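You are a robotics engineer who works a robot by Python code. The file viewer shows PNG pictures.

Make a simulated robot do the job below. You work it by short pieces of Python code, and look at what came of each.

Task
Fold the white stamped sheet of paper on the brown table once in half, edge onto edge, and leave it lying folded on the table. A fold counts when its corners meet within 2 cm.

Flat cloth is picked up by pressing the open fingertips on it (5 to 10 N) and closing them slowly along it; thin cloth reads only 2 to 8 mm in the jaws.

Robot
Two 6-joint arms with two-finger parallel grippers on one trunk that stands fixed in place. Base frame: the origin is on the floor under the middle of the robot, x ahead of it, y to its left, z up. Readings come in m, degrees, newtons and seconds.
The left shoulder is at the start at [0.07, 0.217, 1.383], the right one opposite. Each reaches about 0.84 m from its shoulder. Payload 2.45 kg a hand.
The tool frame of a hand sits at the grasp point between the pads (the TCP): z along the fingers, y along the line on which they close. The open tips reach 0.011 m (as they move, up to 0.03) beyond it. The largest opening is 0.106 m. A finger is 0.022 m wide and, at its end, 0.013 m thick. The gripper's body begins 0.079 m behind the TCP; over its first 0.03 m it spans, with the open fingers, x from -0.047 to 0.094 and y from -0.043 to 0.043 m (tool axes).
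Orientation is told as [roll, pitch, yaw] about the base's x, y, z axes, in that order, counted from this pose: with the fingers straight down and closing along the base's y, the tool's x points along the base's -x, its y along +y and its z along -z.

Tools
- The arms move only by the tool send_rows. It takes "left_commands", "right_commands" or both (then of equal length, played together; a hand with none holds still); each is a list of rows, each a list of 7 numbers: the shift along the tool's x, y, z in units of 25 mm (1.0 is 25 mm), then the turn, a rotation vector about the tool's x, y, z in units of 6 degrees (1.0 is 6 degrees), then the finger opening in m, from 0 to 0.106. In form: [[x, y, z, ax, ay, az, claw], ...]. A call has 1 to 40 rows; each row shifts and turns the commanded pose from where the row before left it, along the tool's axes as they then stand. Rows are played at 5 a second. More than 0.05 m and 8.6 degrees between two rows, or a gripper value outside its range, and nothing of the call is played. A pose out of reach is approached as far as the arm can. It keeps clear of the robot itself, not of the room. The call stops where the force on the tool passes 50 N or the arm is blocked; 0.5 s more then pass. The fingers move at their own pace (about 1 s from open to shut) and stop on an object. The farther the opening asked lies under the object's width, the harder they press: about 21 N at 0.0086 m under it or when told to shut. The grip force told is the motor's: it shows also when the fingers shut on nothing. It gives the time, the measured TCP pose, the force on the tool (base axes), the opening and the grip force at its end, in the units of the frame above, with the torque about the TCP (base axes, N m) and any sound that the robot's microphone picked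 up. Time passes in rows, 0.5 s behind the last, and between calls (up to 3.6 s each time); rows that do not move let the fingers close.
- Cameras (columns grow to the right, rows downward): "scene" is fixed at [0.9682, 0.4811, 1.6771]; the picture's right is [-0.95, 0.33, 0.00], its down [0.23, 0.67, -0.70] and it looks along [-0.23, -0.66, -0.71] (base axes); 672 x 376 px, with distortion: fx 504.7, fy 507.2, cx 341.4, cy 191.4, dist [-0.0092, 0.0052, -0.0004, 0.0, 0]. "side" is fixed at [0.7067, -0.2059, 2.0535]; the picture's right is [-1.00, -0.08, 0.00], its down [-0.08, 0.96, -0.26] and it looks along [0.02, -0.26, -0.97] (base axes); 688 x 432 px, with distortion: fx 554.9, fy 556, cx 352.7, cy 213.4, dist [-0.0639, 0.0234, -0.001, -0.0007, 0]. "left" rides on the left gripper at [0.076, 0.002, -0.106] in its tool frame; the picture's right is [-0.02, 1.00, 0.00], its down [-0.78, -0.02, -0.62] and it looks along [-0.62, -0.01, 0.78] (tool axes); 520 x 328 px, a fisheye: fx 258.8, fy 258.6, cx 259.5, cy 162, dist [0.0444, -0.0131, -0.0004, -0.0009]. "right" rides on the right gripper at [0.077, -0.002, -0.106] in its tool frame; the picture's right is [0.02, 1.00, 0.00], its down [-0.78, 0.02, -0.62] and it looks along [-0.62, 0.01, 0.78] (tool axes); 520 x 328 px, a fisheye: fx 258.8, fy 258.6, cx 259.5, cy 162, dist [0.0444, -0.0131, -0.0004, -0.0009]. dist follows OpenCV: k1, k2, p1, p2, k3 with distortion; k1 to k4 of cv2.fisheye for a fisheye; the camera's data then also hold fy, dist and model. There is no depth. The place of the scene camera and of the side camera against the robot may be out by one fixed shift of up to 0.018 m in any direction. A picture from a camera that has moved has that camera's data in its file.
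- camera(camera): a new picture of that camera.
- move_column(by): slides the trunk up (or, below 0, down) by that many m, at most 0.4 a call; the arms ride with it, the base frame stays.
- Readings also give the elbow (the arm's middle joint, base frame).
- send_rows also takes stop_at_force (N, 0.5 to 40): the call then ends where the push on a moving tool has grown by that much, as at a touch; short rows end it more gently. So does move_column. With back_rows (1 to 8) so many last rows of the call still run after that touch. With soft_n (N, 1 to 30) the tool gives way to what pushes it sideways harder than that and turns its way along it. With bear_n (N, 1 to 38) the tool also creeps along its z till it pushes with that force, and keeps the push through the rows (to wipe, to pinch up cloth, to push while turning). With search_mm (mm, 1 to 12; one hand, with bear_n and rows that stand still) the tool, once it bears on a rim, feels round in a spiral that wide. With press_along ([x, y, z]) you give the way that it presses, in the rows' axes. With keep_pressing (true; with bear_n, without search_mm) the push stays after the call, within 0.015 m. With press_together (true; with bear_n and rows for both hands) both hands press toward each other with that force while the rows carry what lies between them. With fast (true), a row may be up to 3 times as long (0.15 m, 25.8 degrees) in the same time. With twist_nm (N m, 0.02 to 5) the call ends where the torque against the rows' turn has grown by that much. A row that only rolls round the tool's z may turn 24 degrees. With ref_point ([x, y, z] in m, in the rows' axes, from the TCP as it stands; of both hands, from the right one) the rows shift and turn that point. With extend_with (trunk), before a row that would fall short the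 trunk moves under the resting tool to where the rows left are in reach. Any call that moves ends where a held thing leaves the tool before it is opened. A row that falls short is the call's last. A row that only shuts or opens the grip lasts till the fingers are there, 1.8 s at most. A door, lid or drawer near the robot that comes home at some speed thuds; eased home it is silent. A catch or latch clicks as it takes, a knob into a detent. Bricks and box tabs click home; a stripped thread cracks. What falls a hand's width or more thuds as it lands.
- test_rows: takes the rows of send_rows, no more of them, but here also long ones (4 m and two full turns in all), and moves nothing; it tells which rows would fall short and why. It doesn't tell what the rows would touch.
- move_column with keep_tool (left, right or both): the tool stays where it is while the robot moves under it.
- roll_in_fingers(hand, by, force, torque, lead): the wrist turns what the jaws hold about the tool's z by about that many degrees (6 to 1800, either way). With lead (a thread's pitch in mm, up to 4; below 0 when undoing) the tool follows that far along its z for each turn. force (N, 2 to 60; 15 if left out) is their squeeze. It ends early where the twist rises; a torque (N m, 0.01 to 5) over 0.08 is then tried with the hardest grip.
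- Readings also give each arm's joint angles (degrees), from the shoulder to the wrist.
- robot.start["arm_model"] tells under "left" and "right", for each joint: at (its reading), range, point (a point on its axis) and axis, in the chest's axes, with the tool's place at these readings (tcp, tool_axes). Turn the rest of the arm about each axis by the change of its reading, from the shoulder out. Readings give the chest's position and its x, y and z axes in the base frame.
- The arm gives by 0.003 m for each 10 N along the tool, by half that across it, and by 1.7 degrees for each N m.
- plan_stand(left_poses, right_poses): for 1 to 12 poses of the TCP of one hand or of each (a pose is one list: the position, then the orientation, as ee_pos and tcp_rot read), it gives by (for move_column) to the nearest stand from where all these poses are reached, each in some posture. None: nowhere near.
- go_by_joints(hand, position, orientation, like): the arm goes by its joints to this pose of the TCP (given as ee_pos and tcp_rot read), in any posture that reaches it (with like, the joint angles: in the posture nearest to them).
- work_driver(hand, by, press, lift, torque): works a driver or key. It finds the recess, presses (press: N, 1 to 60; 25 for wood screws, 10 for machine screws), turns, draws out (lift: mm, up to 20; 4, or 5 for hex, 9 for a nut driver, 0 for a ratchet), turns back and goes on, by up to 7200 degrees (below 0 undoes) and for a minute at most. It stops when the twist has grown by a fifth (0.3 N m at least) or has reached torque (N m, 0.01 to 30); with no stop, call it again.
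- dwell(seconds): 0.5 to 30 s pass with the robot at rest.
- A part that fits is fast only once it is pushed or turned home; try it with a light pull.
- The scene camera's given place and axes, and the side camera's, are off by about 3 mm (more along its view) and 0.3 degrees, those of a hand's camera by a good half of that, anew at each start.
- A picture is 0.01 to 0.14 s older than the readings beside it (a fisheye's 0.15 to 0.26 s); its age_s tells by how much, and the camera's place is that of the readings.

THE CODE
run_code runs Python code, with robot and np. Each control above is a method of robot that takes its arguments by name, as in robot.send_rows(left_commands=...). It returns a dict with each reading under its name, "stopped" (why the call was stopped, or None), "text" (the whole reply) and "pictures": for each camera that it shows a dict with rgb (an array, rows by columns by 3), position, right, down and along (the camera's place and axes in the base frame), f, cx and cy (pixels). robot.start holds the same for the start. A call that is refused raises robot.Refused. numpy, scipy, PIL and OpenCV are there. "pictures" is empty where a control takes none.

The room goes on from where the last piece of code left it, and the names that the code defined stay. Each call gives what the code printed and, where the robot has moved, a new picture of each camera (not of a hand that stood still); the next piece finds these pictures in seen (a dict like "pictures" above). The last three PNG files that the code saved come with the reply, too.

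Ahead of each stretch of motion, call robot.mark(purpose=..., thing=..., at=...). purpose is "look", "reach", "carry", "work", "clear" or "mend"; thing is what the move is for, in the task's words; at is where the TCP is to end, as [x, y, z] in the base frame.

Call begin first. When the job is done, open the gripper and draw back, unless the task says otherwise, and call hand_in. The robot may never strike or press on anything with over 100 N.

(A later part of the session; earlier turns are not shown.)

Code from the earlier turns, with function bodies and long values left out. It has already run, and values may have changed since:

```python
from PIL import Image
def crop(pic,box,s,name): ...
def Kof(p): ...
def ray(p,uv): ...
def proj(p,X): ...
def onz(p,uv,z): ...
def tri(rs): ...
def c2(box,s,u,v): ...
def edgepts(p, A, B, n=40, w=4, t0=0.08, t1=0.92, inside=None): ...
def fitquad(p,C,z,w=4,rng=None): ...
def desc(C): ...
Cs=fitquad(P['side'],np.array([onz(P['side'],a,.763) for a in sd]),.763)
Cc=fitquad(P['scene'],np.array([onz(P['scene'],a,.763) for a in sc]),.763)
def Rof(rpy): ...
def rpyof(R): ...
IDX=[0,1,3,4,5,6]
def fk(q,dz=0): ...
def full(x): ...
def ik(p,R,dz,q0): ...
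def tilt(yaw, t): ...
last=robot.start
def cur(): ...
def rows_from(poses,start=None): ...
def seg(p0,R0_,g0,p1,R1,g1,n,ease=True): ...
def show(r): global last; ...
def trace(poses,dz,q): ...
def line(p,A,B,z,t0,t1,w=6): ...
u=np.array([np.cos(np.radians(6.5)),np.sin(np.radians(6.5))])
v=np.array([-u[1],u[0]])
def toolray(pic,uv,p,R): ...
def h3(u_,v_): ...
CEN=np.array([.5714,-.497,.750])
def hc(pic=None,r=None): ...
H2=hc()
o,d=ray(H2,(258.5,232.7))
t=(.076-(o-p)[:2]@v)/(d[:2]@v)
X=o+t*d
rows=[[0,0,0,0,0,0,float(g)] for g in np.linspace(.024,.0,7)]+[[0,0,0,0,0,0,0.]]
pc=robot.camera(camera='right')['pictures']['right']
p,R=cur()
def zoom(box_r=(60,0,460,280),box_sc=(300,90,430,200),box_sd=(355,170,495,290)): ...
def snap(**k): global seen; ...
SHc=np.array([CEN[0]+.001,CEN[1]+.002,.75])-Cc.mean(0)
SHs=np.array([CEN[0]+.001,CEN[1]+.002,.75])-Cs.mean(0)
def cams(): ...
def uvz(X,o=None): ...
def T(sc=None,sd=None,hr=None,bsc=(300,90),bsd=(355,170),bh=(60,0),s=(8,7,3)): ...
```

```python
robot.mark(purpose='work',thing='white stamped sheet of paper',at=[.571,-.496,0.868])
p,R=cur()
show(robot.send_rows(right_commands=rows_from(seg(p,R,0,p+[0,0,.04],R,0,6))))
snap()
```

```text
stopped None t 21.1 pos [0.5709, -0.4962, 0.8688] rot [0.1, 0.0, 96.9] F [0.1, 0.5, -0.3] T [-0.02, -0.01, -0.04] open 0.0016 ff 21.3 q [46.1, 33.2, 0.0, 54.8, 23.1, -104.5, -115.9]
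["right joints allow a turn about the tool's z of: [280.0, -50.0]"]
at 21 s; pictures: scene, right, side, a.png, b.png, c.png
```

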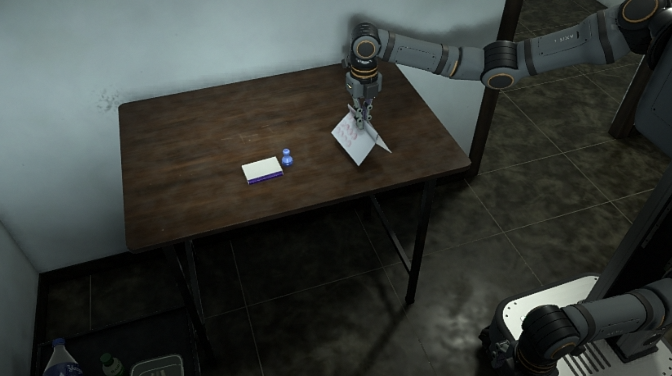

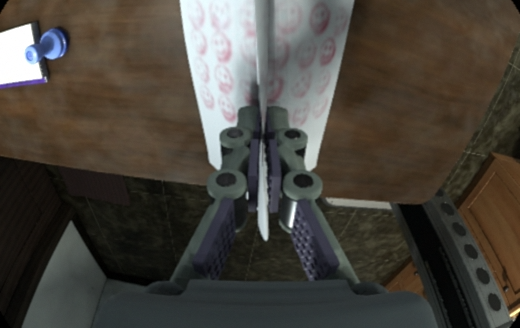

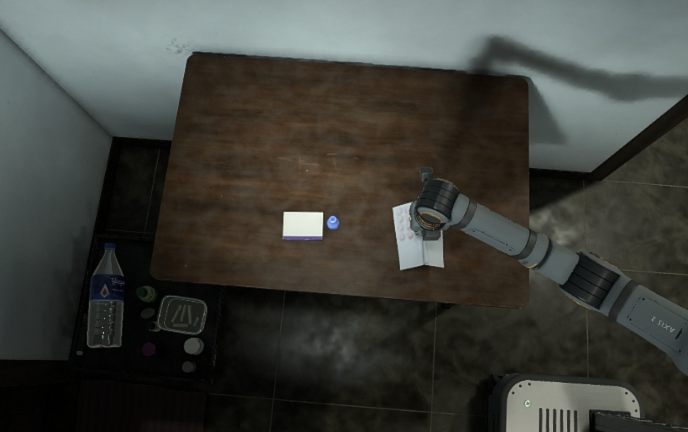

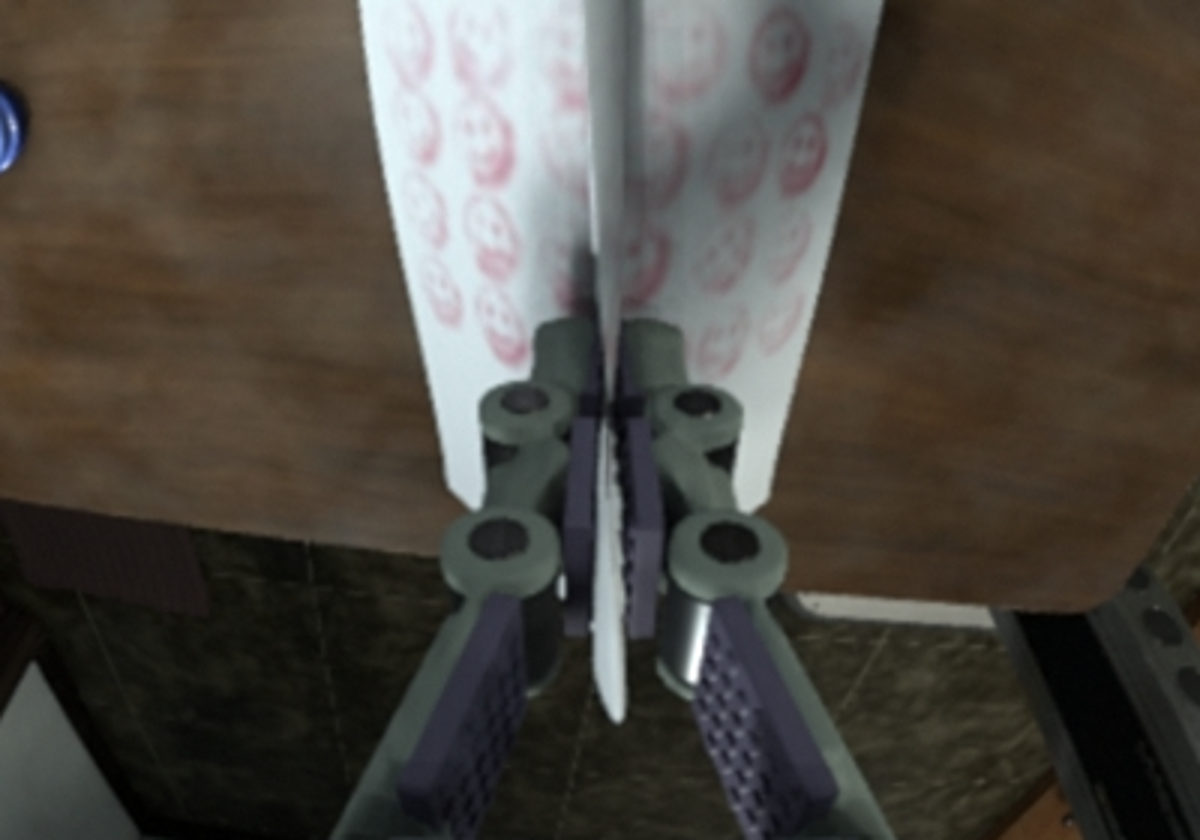

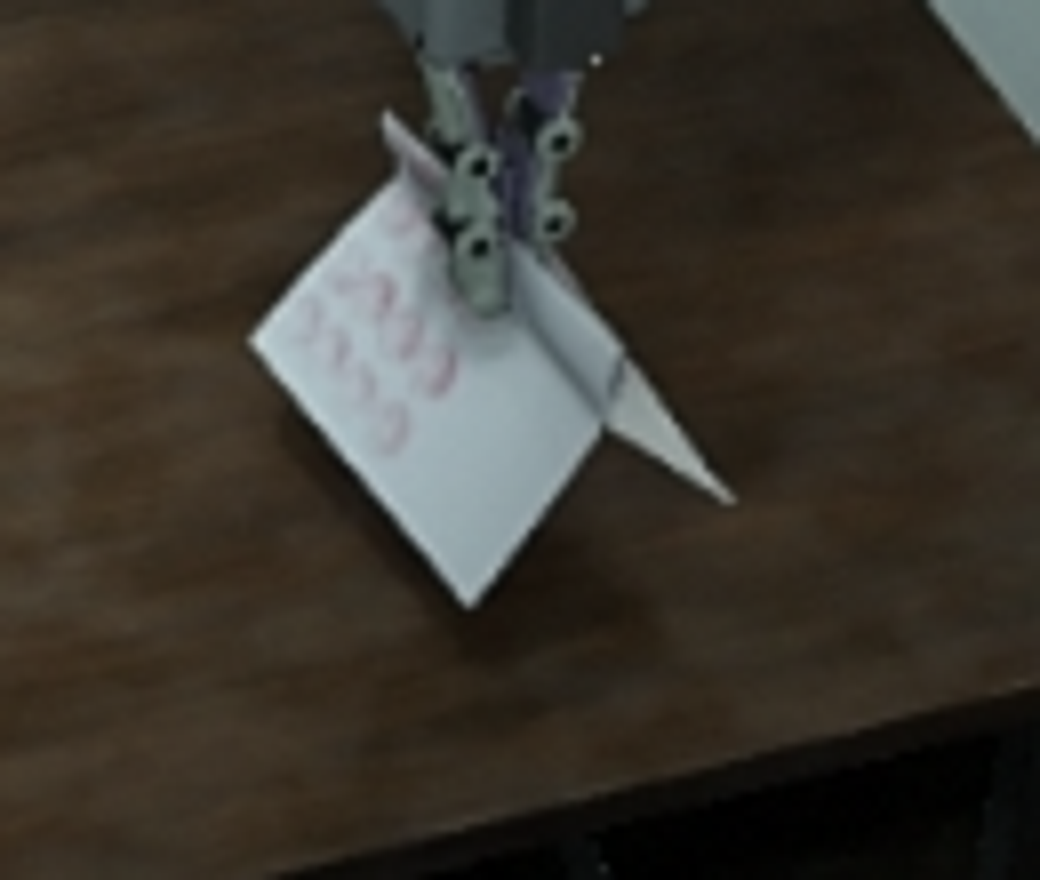

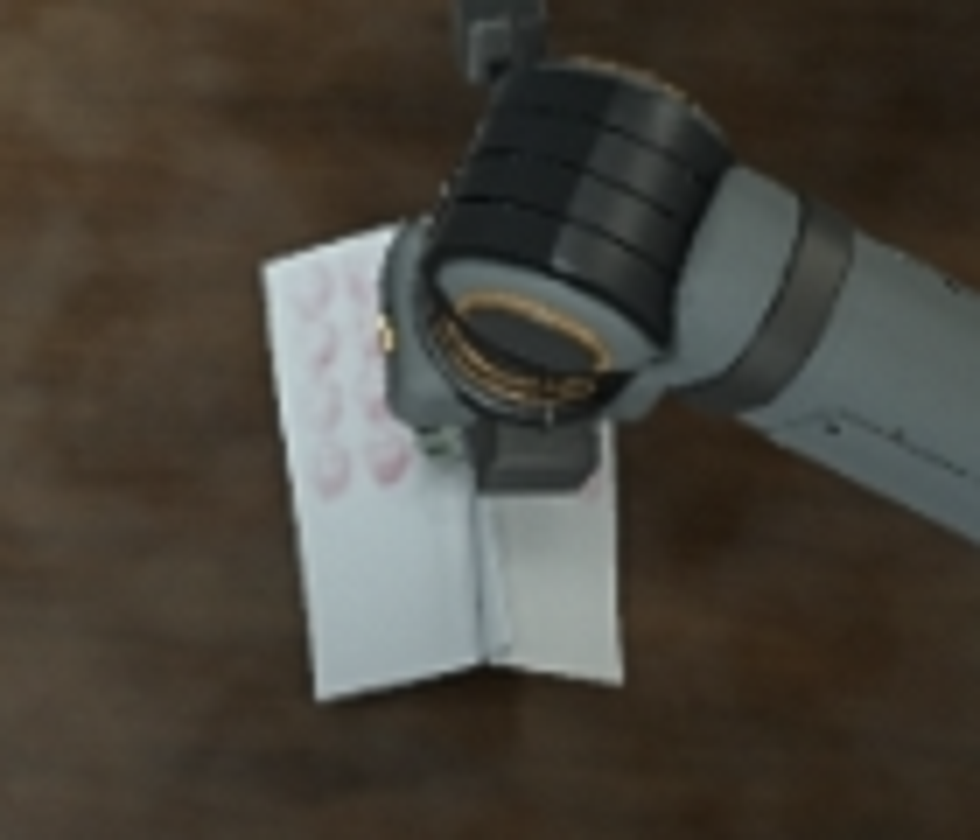

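```python
print('far inner',T((470,609),(317,701),(447,491)))
print('near inner',T((738,504),(624,686),(769,500)))
print('far outer',T((248,342),(262,267)))
print('kink',T((605,427),(484,663)))
print('apex',T((624,355),(508,648),(619,721)))
q=np.array(last['right_joint angles'])
for yaw in (140,120,96.5,70,50,30,10,-10):
  for pos in ([.55,-.5],[.47,-.52]):
    s=''
    for t in (-55,-45,45,55):
        qq=q.copy()
        for k in np.linspace(.25,1,4):
            qq,e=ik(np.array([*pos,.87-.07*k]),tilt(96.5+(yaw-96.5)*min(1,2*k),t*k),-.2,qq)
        s+=f' | {t}: e={e:.2f} {qq[IDX].round(0).astype(int).tolist()}'
    print(yaw,pos,s)
```

```text
far inner (array([47.9, 78.5, 32.8]), array([1.1, 1.3, 1.3]))
near inner (array([-52.9,  76.5,  36.8]), array([0.2, 0.4, 0.5]))
far outer (array([ 58.2, -68.5,  38.1]), array([0.3, 0.3]))
kink (array([-0.8, 76.1, 88.3]), array([0.2, 0.2]))
apex (array([ -4.3,  77.6, 118.1]), array([0.8, 0.9, 0.7]))
140 [0.55, -0.5]  | -55: e=0.18 [61, 13, 11, -41, -91, -150] | -45: e=0.09 [62, 15, 11, -33, -90, -151] | 45: e=0.08 [23, 47, 50, 85, -76, -172] | 55: e=0.17 [19, 49, 51, 95, -72, -172]
140 [0.47, -0.52]  | -55: e=0.00 [41, 17, 42, -37, -108, -159] | -45: e=0.00 [36, 21, 53, -25, -110, -160] | 45: e=0.09 [0, 62, 64, 107, -69, -172] | 55: e=0.21 [-1, 61, 62, 113, -68, -172]
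120 [0.55, -0.5]  | -55: e=0.38 [63, 15, 11, -31, -94, -139] | -45: e=0.27 [64, 17, 11, -25, -93, -138] | 45: e=0.00 [8, 53, 67, 92, -57, -153] | 55: e=0.00 [5, 52, 63, 108, -52, -166]
120 [0.47, -0.52]  | -55: e=0.11 [59, 19, 11, -31, -103, -140] | -45: e=0.00 [61, 21, 11, -24, -102, -141] | 45: e=0.00 [-24, 75, 78, 131, -39, -166] | 55: e=0.09 [-20, 70, 74, 135, -43, -172]
96.5 [0.55, -0.5]  | -55: e=0.57 [65, 20, 11, -17, -96, -122] | -45: e=0.43 [65, 21, 11, -12, -95, -121] | 45: e=0.00 [-5, 56, 84, 70, -38, -109] | 55: e=0.00 [-11, 57, 84, 83, -24, -120]
96.5 [0.47, -0.52]  | -55: e=0.31 [61, 24, 11, -17, -106, -125] | -45: e=0.18 [62, 25, 11, -12, -105, -124] | 45: e=0.12 [-42, 90, 89, 157, -10, -161] | 55: e=0.17 [-37, 81, 88, 160, -10, -172]
70 [0.55, -0.5]  | -55: e=0.69 [66, 26, 11, 3, -98, -99] | -45: e=0.53 [66, 27, 11, 5, -96, -98] | 45: e=0.00 [-4, 48, 93, 27, -47, -59] | 55: e=0.00 [-10, 48, 95, 13, -36, -47]
70 [0.47, -0.52]  | -55: e=0.45 [62, 30, 11, 2, -108, -104] | -45: e=0.29 [62, 31, 11, 5, -106, -103] | 45: e=0.03 [-42, 90, 105, 10, -30, 4] | 55: e=0.00 [-44, 85, 105, -17, -32, 23]
50 [0.55, -0.5]  | -55: e=0.69 [64, 32, 11, 21, -98, -80] | -45: e=0.53 [65, 31, 11, 19, -96, -80] | 45: e=0.00 [3, 37, 94, 5, -63, -41] | 55: e=0.00 [-2, 34, 95, -9, -55, -34]
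50 [0.47, -0.52]  | -55: e=0.47 [61, 36, 11, 20, -108, -86] | -45: e=0.32 [61, 36, 11, 20, -106, -86] | 45: e=0.00 [-21, 61, 107, 13, -57, -17] | 55: e=0.00 [-23, 55, 107, -5, -54, -10]
30 [0.55, -0.5]  | -55: e=0.61 [61, 37, 11, 39, -96, -62] | -45: e=0.47 [62, 36, 11, 34, -95, -63] | 45: e=0.00 [11, 26, 88, -13, -76, -29] | 55: e=0.00 [8, 22, 88, -27, -69, -24]
30 [0.47, -0.52]  | -55: e=0.43 [57, 41, 11, 39, -106, -68] | -45: e=0.28 [58, 40, 11, 35, -105, -69] | 45: e=0.00 [-7, 42, 103, -1, -77, -17] | 55: e=0.00 [-9, 36, 103, -17, -73, -14]
10 [0.55, -0.5]  | -55: e=0.48 [57, 40, 11, 55, -93, -47] | -45: e=0.35 [59, 39, 11, 48, -93, -47] | 45: e=0.00 [22, 19, 76, -26, -86, -16] | 55: e=0.00 [20, 15, 74, -39, -81, -12]
10 [0.47, -0.52]  | -55: e=0.31 [52, 45, 11, 57, -104, -52] | -45: e=0.18 [55, 44, 11, 50, -103, -53] | 45: e=0.00 [5, 30, 94, -14, -91, -12] | 55: e=0.00 [4, 24, 93, -30, -87, -10]
-10 [0.55, -0.5]  | -55: e=0.29 [53, 42, 11, 69, -90, -34] | -45: e=0.19 [56, 41, 11, 59, -90, -34] | 45: e=0.00 [35, 15, 57, -33, -93, -1] | 55: e=0.00 [36, 12, 52, -45, -91, 3]
-10 [0.47, -0.52]  | -55: e=0.15 [47, 47, 11, 73, -101, -40] | -45: e=0.04 [50, 46, 11, 63, -100, -39] | 45: e=0.00 [17, 24, 81, -23, -101, -2] | 55: e=0.00 [17, 19, 78, -37, -98, -1]
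at 21 s; pictures: none, as the robot has not moved
```

```python
TIP=.029
def tcp_of(F,R): return np.array(F)-R[:,2]*TIP
q=np.array(last['right_joint angles'])
for yaw in (96.5,110,120):
  for y in (-.46,-.5):
    for x in (.38,.40,.42,.44,.46):
        s=''
        for t in (-40,-46,-52):
            R=tilt(yaw,t); qq,e=ik(tcp_of([x,y,.83],R),R,-.2,q)
            s+=f' | {t}: e={e:.2f} {qq[IDX].round(0).astype(int).tolist()}'
        print(yaw,x,y,s)
```

```text
96.5 0.38 -0.46  | -40: e=0.46 [8, 55, 94, 57, -115, -92] | -46: e=0.57 [8, 54, 93, 57, -115, -92] | -52: e=0.67 [9, 54, 92, 57, -115, -92]
96.5 0.4 -0.46  | -40: e=0.50 [12, 51, 91, 53, -115, -94] | -46: e=0.61 [12, 50, 90, 52, -115, -95] | -52: e=0.71 [13, 50, 89, 52, -115, -95]
96.5 0.42 -0.46  | -40: e=0.53 [16, 47, 87, 47, -115, -97] | -46: e=0.64 [17, 46, 86, 47, -115, -98] | -52: e=0.12 [68, 21, 2, -17, -115, -121]
96.5 0.44 -0.46  | -40: e=0.55 [21, 43, 83, 41, -115, -101] | -46: e=0.01 [70, 21, 2, -15, -115, -120] | -52: e=0.08 [70, 20, 2, -18, -115, -120]
96.5 0.46 -0.46  | -40: e=0.03 [72, 21, 2, -13, -112, -120] | -46: e=0.06 [68, 20, 8, -14, -115, -120] | -52: e=0.15 [68, 19, 7, -17, -115, -121]
96.5 0.38 -0.5  | -40: e=0.43 [10, 55, 88, 53, -115, -99] | -46: e=0.54 [11, 55, 88, 52, -115, -99] | -52: e=0.64 [11, 54, 87, 51, -115, -100]
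96.5 0.4 -0.5  | -40: e=0.47 [15, 51, 85, 47, -115, -102] | -46: e=0.57 [15, 50, 84, 46, -115, -102] | -52: e=0.06 [68, 25, 2, -19, -115, -125]
96.5 0.42 -0.5  | -40: e=0.50 [20, 47, 80, 41, -115, -105] | -46: e=0.02 [70, 25, 2, -16, -114, -124] | -52: e=0.06 [68, 24, 4, -19, -115, -125]
96.5 0.44 -0.5  | -40: e=0.03 [71, 26, 2, -14, -111, -124] | -46: e=0.05 [66, 24, 10, -15, -115, -125] | -52: e=0.14 [66, 23, 10, -18, -115, -125]
96.5 0.46 -0.5  | -40: e=0.03 [67, 25, 11, -12, -112, -124] | -46: e=0.12 [67, 24, 11, -15, -113, -124] | -52: e=0.21 [66, 23, 11, -18, -113, -125]
110 0.38 -0.46  | -40: e=0.47 [6, 54, 100, 50, -115, -104] | -46: e=0.57 [6, 53, 100, 49, -115, -104] | -52: e=0.68 [6, 52, 100, 48, -115, -105]
110 0.4 -0.46  | -40: e=0.51 [10, 50, 97, 45, -115, -107] | -46: e=0.61 [10, 49, 97, 43, -115, -108] | -52: e=0.71 [10, 48, 97, 41, -115, -109]
110 0.42 -0.46  | -40: e=0.53 [14, 45, 94, 39, -115, -111] | -46: e=0.64 [14, 44, 93, 36, -115, -113] | -52: e=0.15 [67, 17, 2, -25, -115, -129]
110 0.44 -0.46  | -40: e=0.55 [19, 40, 89, 30, -115, -116] | -46: e=0.11 [69, 18, 2, -22, -115, -129] | -52: e=0.03 [69, 17, 2, -25, -115, -129]
110 0.46 -0.46  | -40: e=0.11 [71, 19, 2, -19, -111, -129] | -46: e=0.03 [71, 17, 2, -22, -112, -129] | -52: e=0.05 [66, 16, 8, -25, -115, -130]
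110 0.38 -0.5  | -40: e=0.42 [8, 54, 94, 45, -115, -111] | -46: e=0.53 [8, 53, 94, 43, -115, -112] | -52: e=0.63 [8, 52, 94, 41, -115, -113]
110 0.4 -0.5  | -40: e=0.46 [12, 50, 91, 40, -115, -114] | -46: e=0.56 [12, 48, 91, 36, -115, -116] | -52: e=0.13 [67, 22, 2, -26, -115, -133]
110 0.42 -0.5  | -40: e=0.48 [17, 45, 87, 32, -115, -119] | -46: e=0.13 [69, 22, 2, -23, -113, -133] | -52: e=0.05 [68, 21, 2, -26, -113, -133]
110 0.44 -0.5  | -40: e=0.14 [65, 23, 12, -18, -115, -135] | -46: e=0.06 [65, 22, 11, -22, -115, -135] | -52: e=0.02 [64, 20, 11, -26, -115, -135]
110 0.46 -0.5  | -40: e=0.05 [62, 22, 18, -17, -115, -135] | -46: e=0.02 [66, 21, 11, -22, -112, -134] | -52: e=0.10 [65, 19, 11, -26, -112, -134]
120 0.38 -0.46  | -40: e=0.46 [4, 53, 104, 44, -115, -113] | -46: e=0.56 [4, 52, 105, 42, -115, -115] | -52: e=0.66 [3, 50, 105, 39, -115, -116]
120 0.4 -0.46  | -40: e=0.49 [8, 48, 101, 38, -115, -117] | -46: e=0.59 [7, 47, 102, 35, -115, -119] | -52: e=0.56 [16, 10, 85, -51, -115, -157]
120 0.42 -0.46  | -40: e=0.52 [12, 43, 98, 31, -115, -122] | -46: e=0.53 [20, 13, 84, -42, -115, -153] | -52: e=0.53 [22, 10, 78, -49, -115, -156]
120 0.44 -0.46  | -40: e=0.50 [23, 16, 83, -31, -115, -149] | -46: e=0.49 [26, 12, 75, -41, -115, -152] | -52: e=0.12 [68, 15, 2, -31, -114, -135]
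120 0.46 -0.46  | -40: e=0.44 [31, 15, 70, -31, -115, -147] | -46: e=0.12 [70, 15, 2, -27, -111, -135] | -52: e=0.04 [69, 14, 2, -31, -112, -135]
120 0.38 -0.5  | -40: e=0.40 [6, 53, 99, 39, -115, -120] | -46: e=0.50 [5, 52, 99, 36, -115, -121] | -52: e=0.56 [14, 18, 85, -44, -115, -157]
120 0.4 -0.5  | -40: e=0.43 [10, 48, 95, 33, -115, -124] | -46: e=0.53 [10, 46, 96, 27, -115, -127] | -52: e=0.51 [21, 17, 77, -43, -115, -156]
120 0.42 -0.5  | -40: e=0.45 [15, 42, 91, 23, -115, -130] | -46: e=0.47 [25, 19, 74, -34, -115, -152] | -52: e=0.15 [67, 19, 2, -31, -113, -139]
120 0.44 -0.5  | -40: e=0.42 [30, 22, 70, -23, -115, -148] | -46: e=0.15 [63, 20, 13, -27, -115, -141] | -52: e=0.08 [62, 18, 12, -31, -115, -141]
120 0.46 -0.5  | -40: e=0.13 [61, 21, 20, -22, -115, -143] | -46: e=0.06 [60, 19, 20, -26, -115, -143] | -52: e=0.00 [63, 17, 13, -31, -113, -141]
at 21 s; pictures: none, as the robot has not moved
```

```python
from scipy.interpolate import PchipInterpolator
def path(keys,ns):
    # keys: rows of [Fx,Fy,Fz,yaw,tilt,open]; ns: rows per leg
    K=np.array(keys,float); t=np.r_[0,np.cumsum(ns)]
    f=PchipInterpolator(t,K); out=[]
    for i in range(1,t[-1]+1):
        k=f(i); R=tilt(k[3],k[4]); out.append((tcp_of(k[:3],R),R,max(0.,float(k[5]))))
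    return out
p,R=cur(); F0=p+R[:,2]*TIP; print(F0)
def sweep1(S,yaw):
    d=np.array([np.sin(np.radians(yaw)),-np.cos(np.radians(yaw))])
    at=lambda s,z:[S[0]+d[0]*s,S[1]+d[1]*s,.75+z]
    return [[*F0,96.9,0,0],[*(.5*(F0[:2]+S)),.846,(96.9+yaw)/2+8,-20,0],[*at(0,.086),yaw,-50,0]],at
for yaw in (135,140):
  for S in ([.45,-.54],[.46,-.52],[.44,-.56],[.47,-.55]):
    k,at=sweep1(np.array(S),yaw)
    k+= [[*at(.003,.076),yaw,-50,0],[*at(.04,.064),yaw,-42,0],[*at(.075,.045),yaw-4,-22,0],[*at(.11,.028),yaw-8,0,0]]
    w=path(k,[6,6,2,4,4,4]); qq=np.array(last['right_joint angles']); E=[];Q=[]
    for a,B,g in w:
        qq,e=ik(a,B,-.2,qq); E.append(e);Q.append(qq[IDX])
    Q=np.array(Q); print(yaw,S,round(max(E),3),Q.min(0).round(0),Q.max(0).round(0))
    print('   ',robot.test_rows(right_commands=rows_from(w))['text'][:300])
```

```text
[ 0.5708 -0.4962  0.8398]
135 [0.45, -0.54] 0.125 [  30.   20.   43.  -34. -115. -162.] [  50.   34.   69.   30. -102. -123.]
    right hand would fall short: row 7, 8, 9 (row 7: joint 5 at its end (1 is at the shoulder); short by 0.012 m and 6.0 degrees; another posture of the arm reaches the last pose; with extend_with the robot looks for a place from which the rows are in reach)
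135 [0.46, -0.52] 0.135 [  31.   17.   36.  -36. -115. -159.] [  53.   32.   69.   27. -103. -123.]
    right hand would fall short: row 7, 8, 9 (row 7: joint 5 at its end (1 is at the shoulder); short by 0.008 m and 5.0 degrees; another posture of the arm reaches the last pose; with extend_with the robot looks for a place from which the rows are in reach)
135 [0.44, -0.56] 0.103 [  28.   22.   48.  -31. -115. -163.] [  48.   37.   69.   32. -101. -123.]
    right hand would fall short: row 7, 8, 9 (row 7: joint 5 at its end (1 is at the shoulder); short by 0.01 m and 5.0 degrees; another posture of the arm reaches the last pose; with extend_with the robot looks for a place from which the rows are in reach)
135 [0.47, -0.55] 0.0 [  36.   19.   36.  -32. -114. -161.] [  51.   32.   61.   26. -100. -123.]
    every row is in reach
140 [0.45, -0.54] 0.125 [  27.   20.   52.  -34. -115. -167.] [  48.   34.   72.   31. -103. -123.]
    right hand would fall short: row 7, 8, 9, 10 (row 7: joint 5 at its end (1 is at the shoulder); short by 0.012 m and 6.0 degrees; another posture of the arm reaches the last pose; with extend_with the robot looks for a place from which the rows are in reach)
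140 [0.46, -0.52] 0.142 [  29.   17.   52.  -37. -115. -166.] [  49.   32.   72.   28. -103. -123.]
    right hand would fall short: row 7, 8, 9, 10 (row 7: joint 5 at its end (1 is at the shoulder); short by 0.009 m and 5.0 degrees; another posture of the arm reaches the last pose; with extend_with the robot looks for a place from which the rows are in reach)
140 [0.44, -0.56] 0.103 [  26.   22.   51.  -30. -115. -167.] [  48.   37.   72.   34. -101. -124.]
    right hand would fall short: row 7, 8, 9 (row 7: joint 5 at its end (1 is at the shoulder); short by 0.011 m and 5.0 degrees; another posture of the arm reaches the last pose; with extend_with the robot looks for a place from which the rows are in reach)
140 [0.47, -0.55] 0.0 [  33.   19.   47.  -33. -114. -166.] [  51.   32.   64.   27. -101. -124.]
    every row is in reach
at 21 s; pictures: scene, side
```

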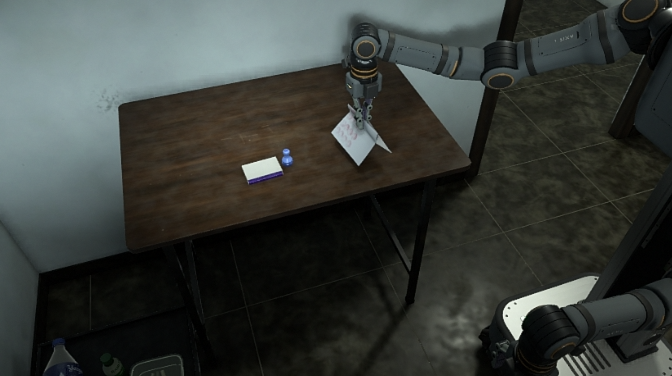

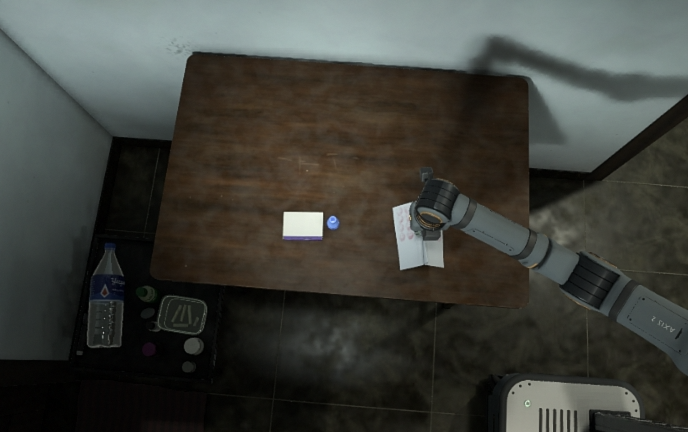

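```python
S1=np.array([.475,-.555]); Y1=135
k,at=sweep1(S1,Y1)
w=path(k,[7,7])
print(robot.test_rows(right_commands=rows_from(w))['text'])
robot.mark(purpose='work',thing='white stamped sheet of paper',at=list(w[-1][0]))
show(robot.send_rows(right_commands=rows_from(w)))
snap(box_sc=(320,80,450,190),box_sd=(390,140,530,260))
```

```text
every row is in reach
stopped None t 24.3 pos [0.4915, -0.5389, 0.8543] rot [50.5, 0.3, 134.7] F [-0.5, -0.2, -0.4] T [-0.01, -0.02, 0.0] open 0.0016 ff 20.9 q [48.6, 21.1, 0.0, 39.9, -32.8, -112.1, -160.4]
["right joints allow a turn about the tool's z of: [330.0, -10.0]"]
at 24 s; pictures: scene, right, side, a.png, b.png, c.png
```

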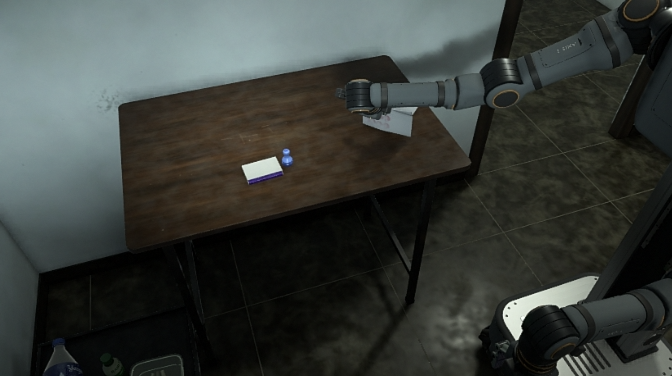

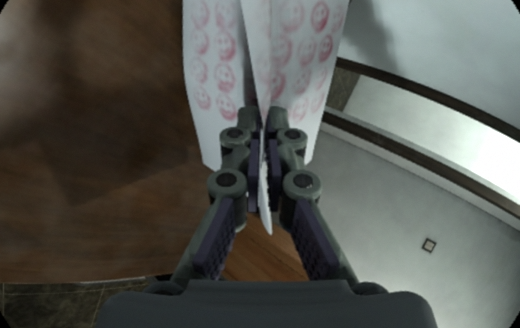

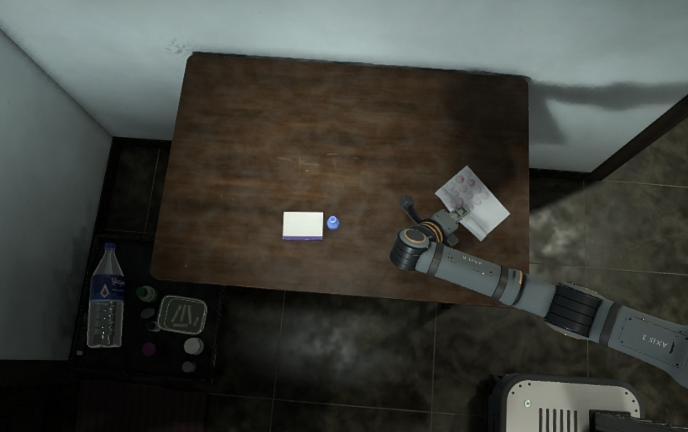

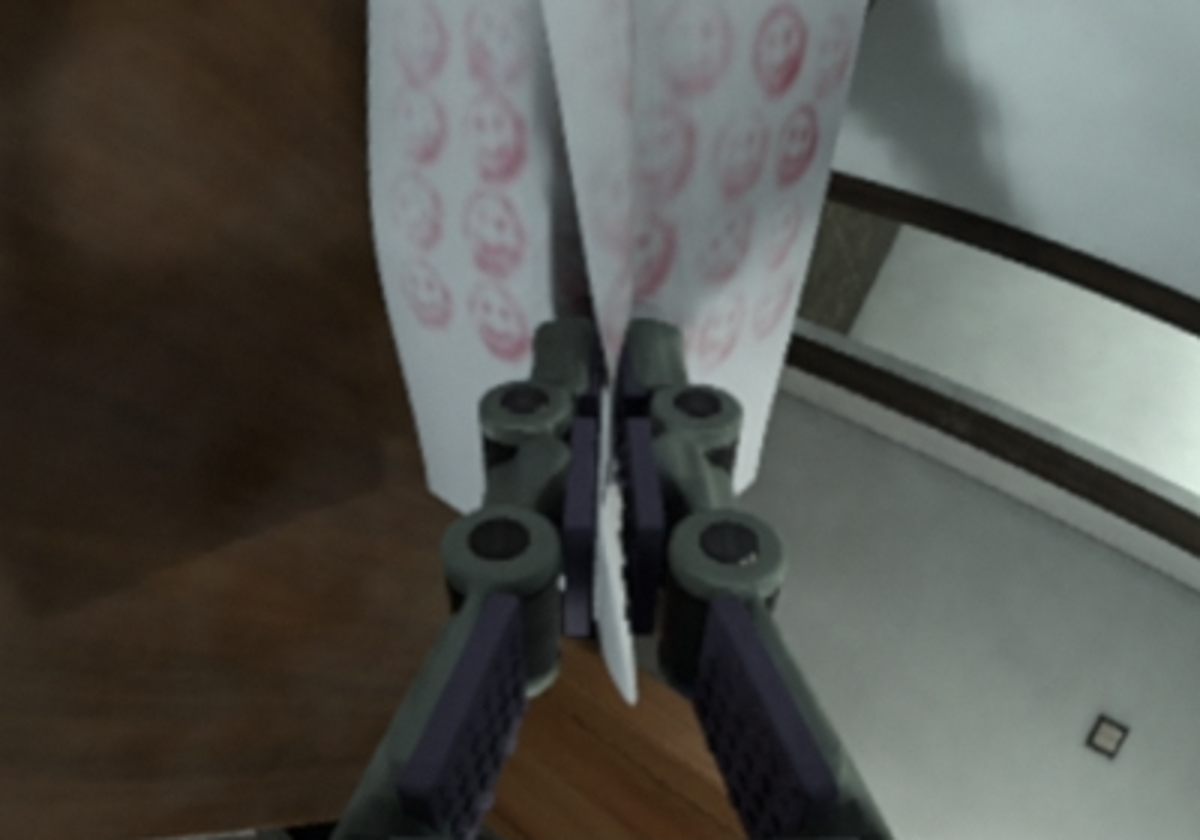

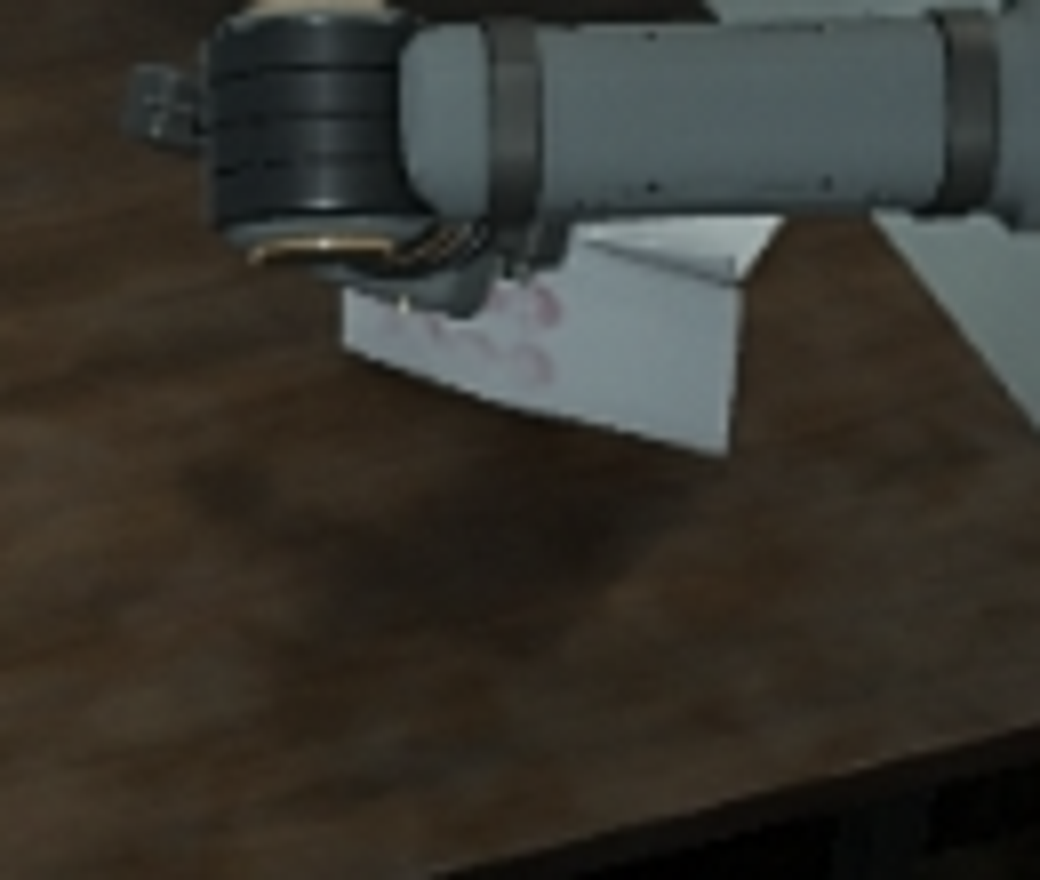

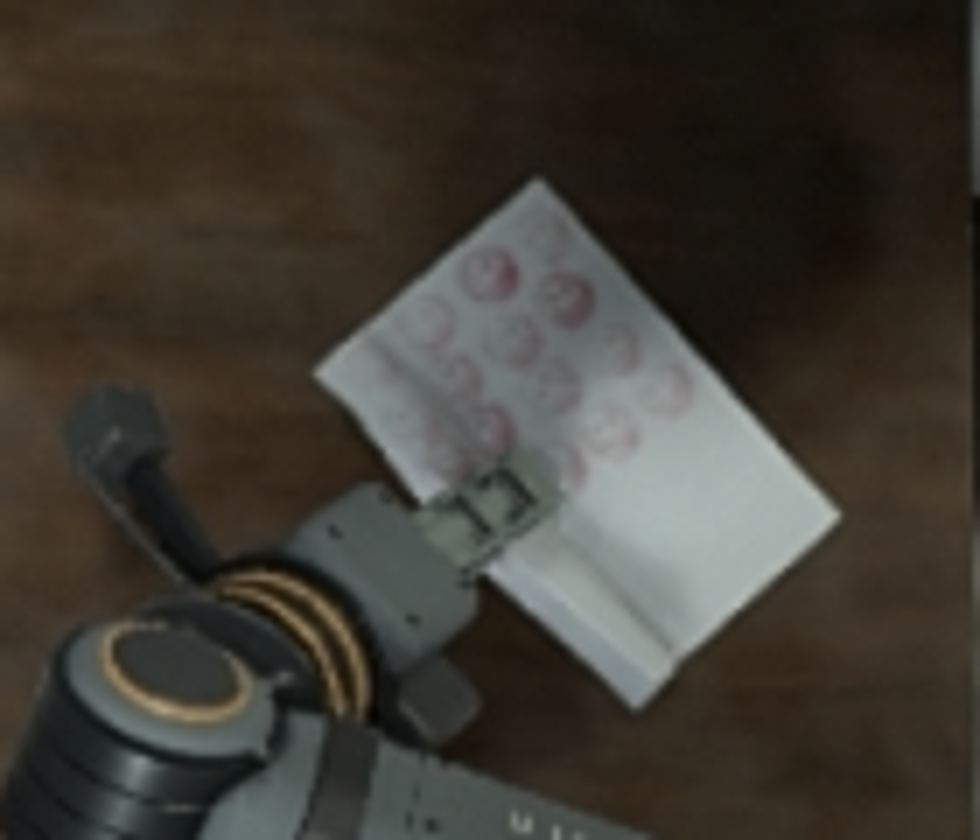

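```python
def TT(sc=None,sd=None,hr=None,bsc=(320,80),bsd=(390,140),bh=(60,0),s=(8,7,3)):
    a,b,h=cams(); rs=[]
    if sc: rs.append(ray(a,c2(bsc,s[0],*sc)))
    if sd: rs.append(ray(b,c2(bsd,s[1],*sd)))
    if hr: rs.append(ray(h,c2(bh,s[2],*hr)))
    X,e=tri(rs); p,R=cur(); L=R.T@(X-p-R[:,2]*TIP)*1000
    return X.round(4),'tool',L.round(1),'ang',round(np.degrees(np.arctan2(-L[1],L[2])),1),(np.array(e)*1000).round(1)
print('far inner',TT((725,457),None,(428,488)))
print('near inner',TT(None,(842,516),(756,480)))
print('apex',TT(None,(639,710),(633,704)))
print('kink',TT((741,285),(680,660)))
p,R=cur(); print(p+R[:,2]*TIP)
```

```text
far inner (array([ 0.4182, -0.5048,  0.7566]), 'tool', array([-76.3, -57.2,  54.5]), 'ang', np.float64(46.4), array([0.5, 0.5]))
near inner (array([ 0.3722, -0.5544,  0.8353]), 'tool', array([-73.1,  46.5,  56.7]), 'ang', np.float64(-39.4), array([0.9, 0.9]))
apex (array([ 0.4391, -0.4848,  0.8561]), 'tool', array([-75.3,   1.2, -31. ]), 'ang', np.float64(-177.8), array([5.6, 5.6]))
kink (array([ 0.423 , -0.5016,  0.8343]), 'tool', array([-74.8,  -0.8,   0.7]), 'ang', np.float64(48.6), array([0.7, 0.7]))
[ 0.4757 -0.5547  0.8359]
at 24 s; pictures: none, as the robot has not moved
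```

```python
def Fnow():
    p,R=cur(); return p+R[:,2]*TIP
k=[[*Fnow(),134.7,-50.5,0],[*at(.012,.076),Y1,-50,0],[*at(.045,.062),Y1,-42,0],[*at(.075,.046),Y1-3,-22,0],[*at(.10,.033),Y1-8,0,0]]
w=path(k,[3,4,4,5])
print(robot.test_rows(right_commands=rows_from(w))['text'])
robot.mark(purpose='work',thing='white stamped sheet of paper',at=list(w[-1][0]))
show(robot.send_rows(right_commands=rows_from(w)))
print(Fnow())
snap(box_sc=(320,80,450,190),box_sd=(380,160,520,280))
```

```text
every row is in reach
stopped None t 28.0 pos [0.5451, -0.483, 0.811] rot [-0.3, -0.5, 127.1] F [1.0, -0.3, 0.0] T [-0.02, 0.01, -0.02] open 0.0016 ff 21.0 q [35.3, 34.0, 0.0, 61.0, 28.1, -100.2, -143.0]
["right joints allow a turn about the tool's z of: [310.0, -20.0]"]
[ 0.5451 -0.4827  0.782 ]
at 28 s; pictures: scene, right, side, a.png, b.png, c.png
```

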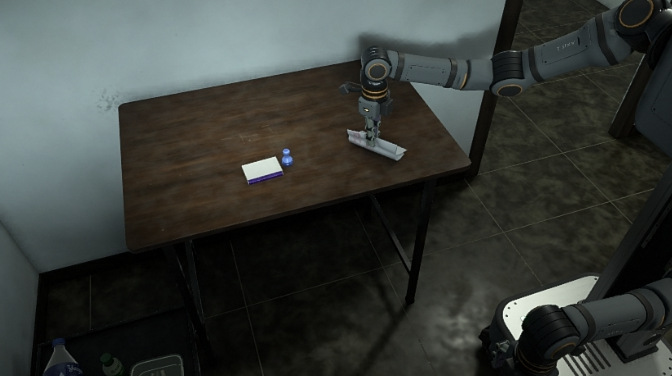

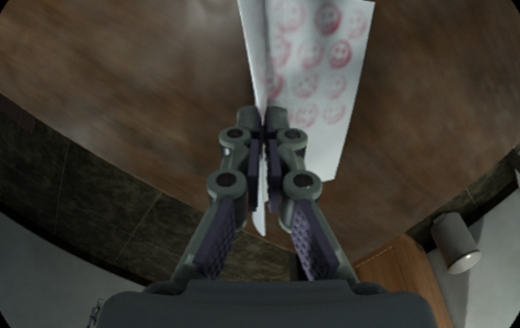

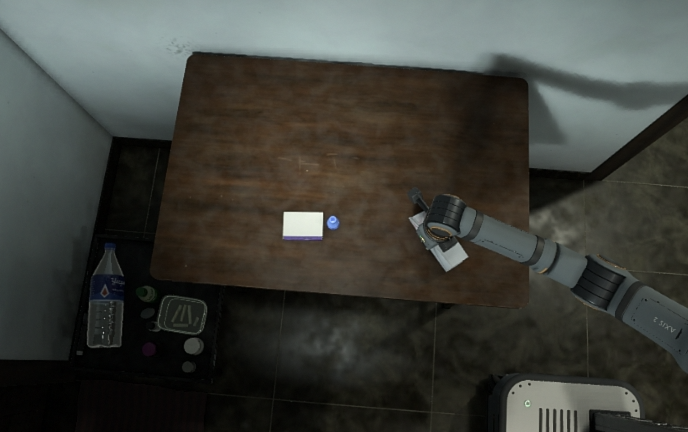

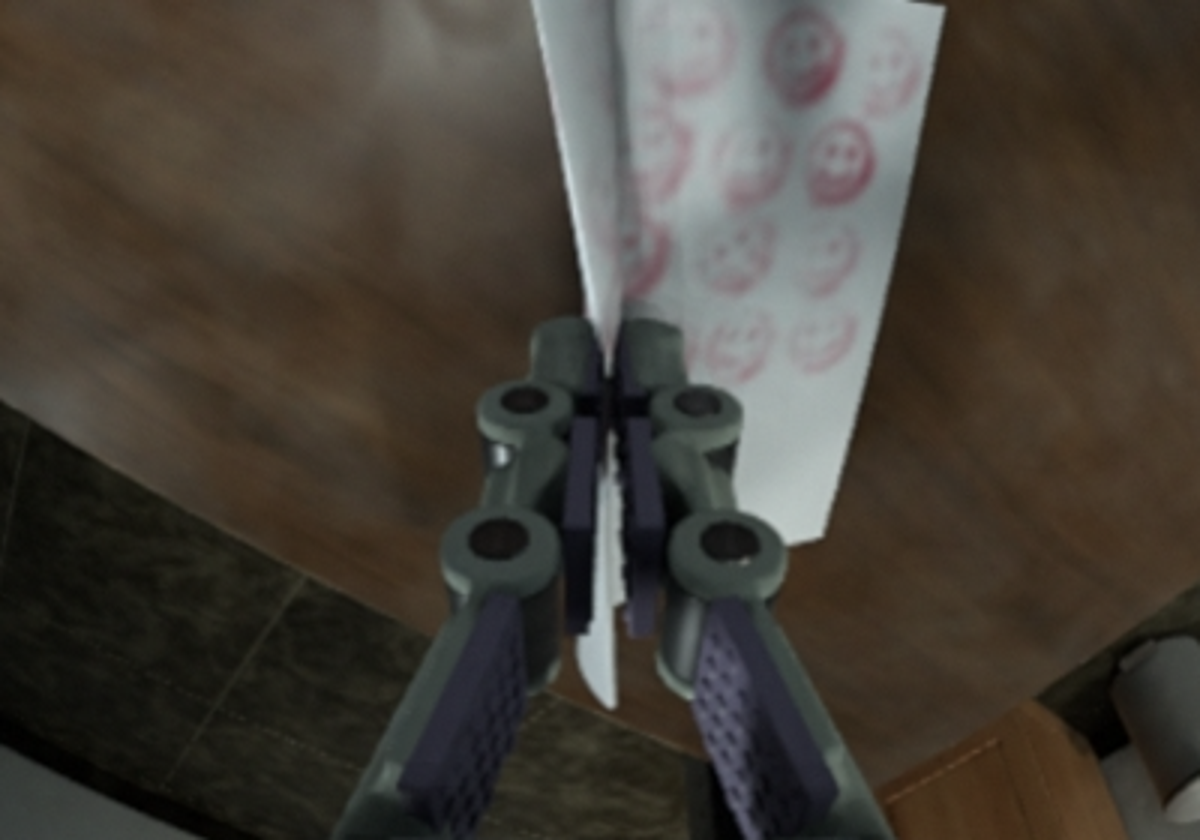

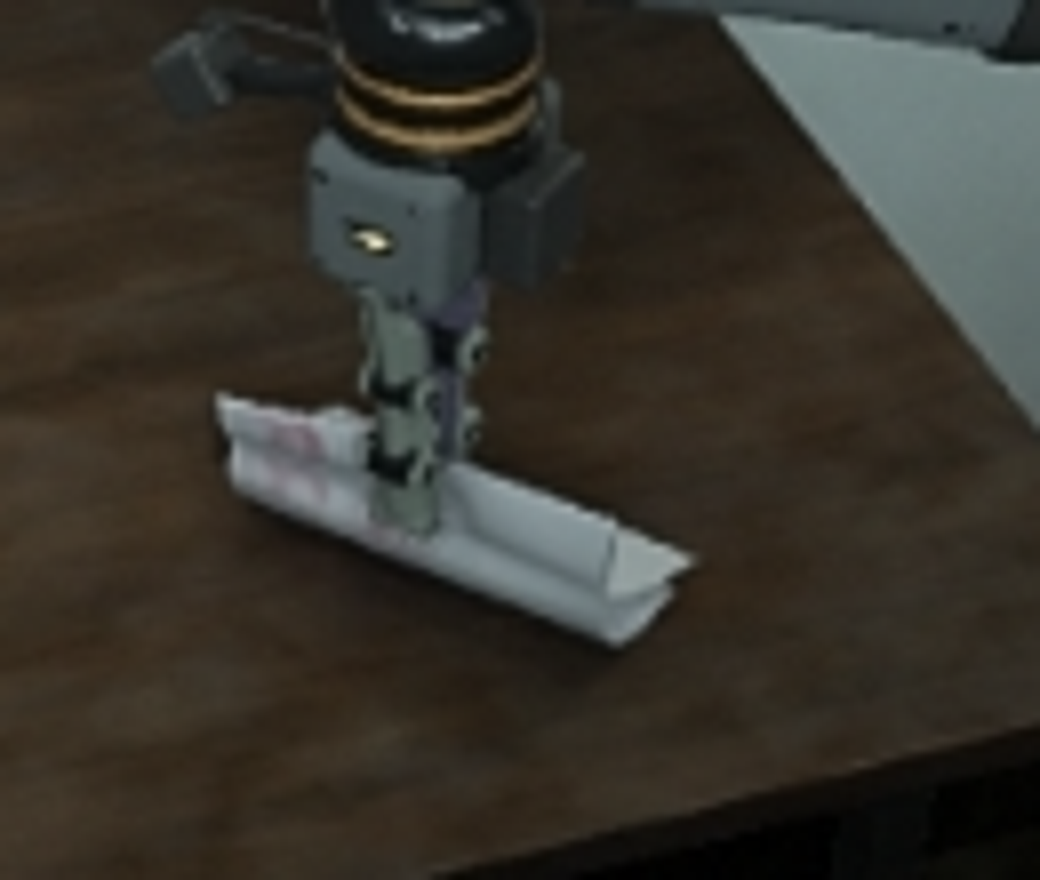

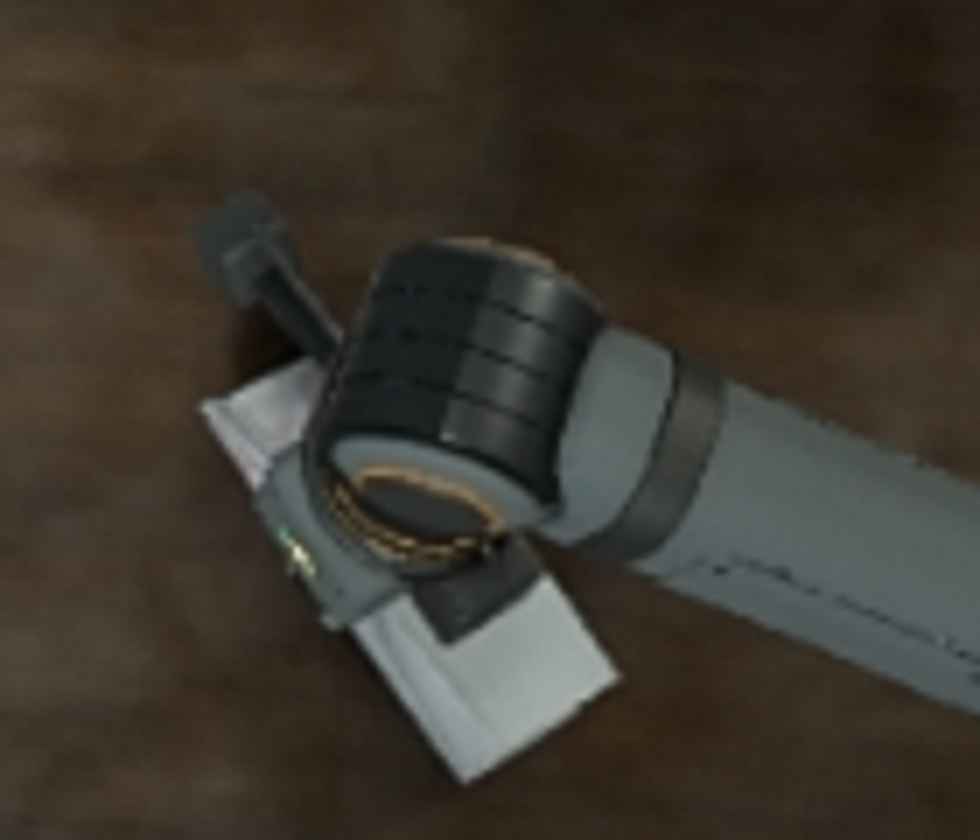

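```python
def avg(c,n=4):
    ims=[robot.camera(camera=c)['pictures'][c] for _ in range(n)]
    p=dict(ims[0]); p['rgb']=np.mean([i['rgb'] for i in ims],0).round().astype(np.uint8); return p
def cropL(pic,box,s,name,gain=1.3):
    im=Image.fromarray(np.clip(pic['rgb'].astype(float)*gain,0,255).astype(np.uint8)).crop(box)
    im=im.resize((im.width*s,im.height*s),Image.LANCZOS); im.save(name)
A=avg('scene'); cropL(A,(340,120,415,168),15,'a.png')
B=avg('side'); cropL(B,(400,200,480,280),12,'b.png')
print('near inner',TT((697,560),(621,679),(823,537),bsd=(380,160)))
print('bend',TT((620,646),(466,784),None,bsd=(380,160)))
print('apex',TT((613,520),None,(612,709),bsd=(380,160)))
```

```text
near inner (array([ 0.4476, -0.4631,  0.7507]), 'tool', array([-74.1,  66.1,  31.6]), 'ang', np.float64(-64.5), array([0.2, 1. , 0.9]))
bend (array([ 0.4977, -0.4217,  0.7606]), 'tool', array([-77.1,   1.1,  22.1]), 'ang', np.float64(-2.9), array([2.3, 2.3]))
apex (array([ 0.5001, -0.4259,  0.8127]), 'tool', array([-72.7,   1.5, -30.1]), 'ang', np.float64(-177.2), array([0.2, 0.2]))
at 28 s; pictures: a.png, b.png
```

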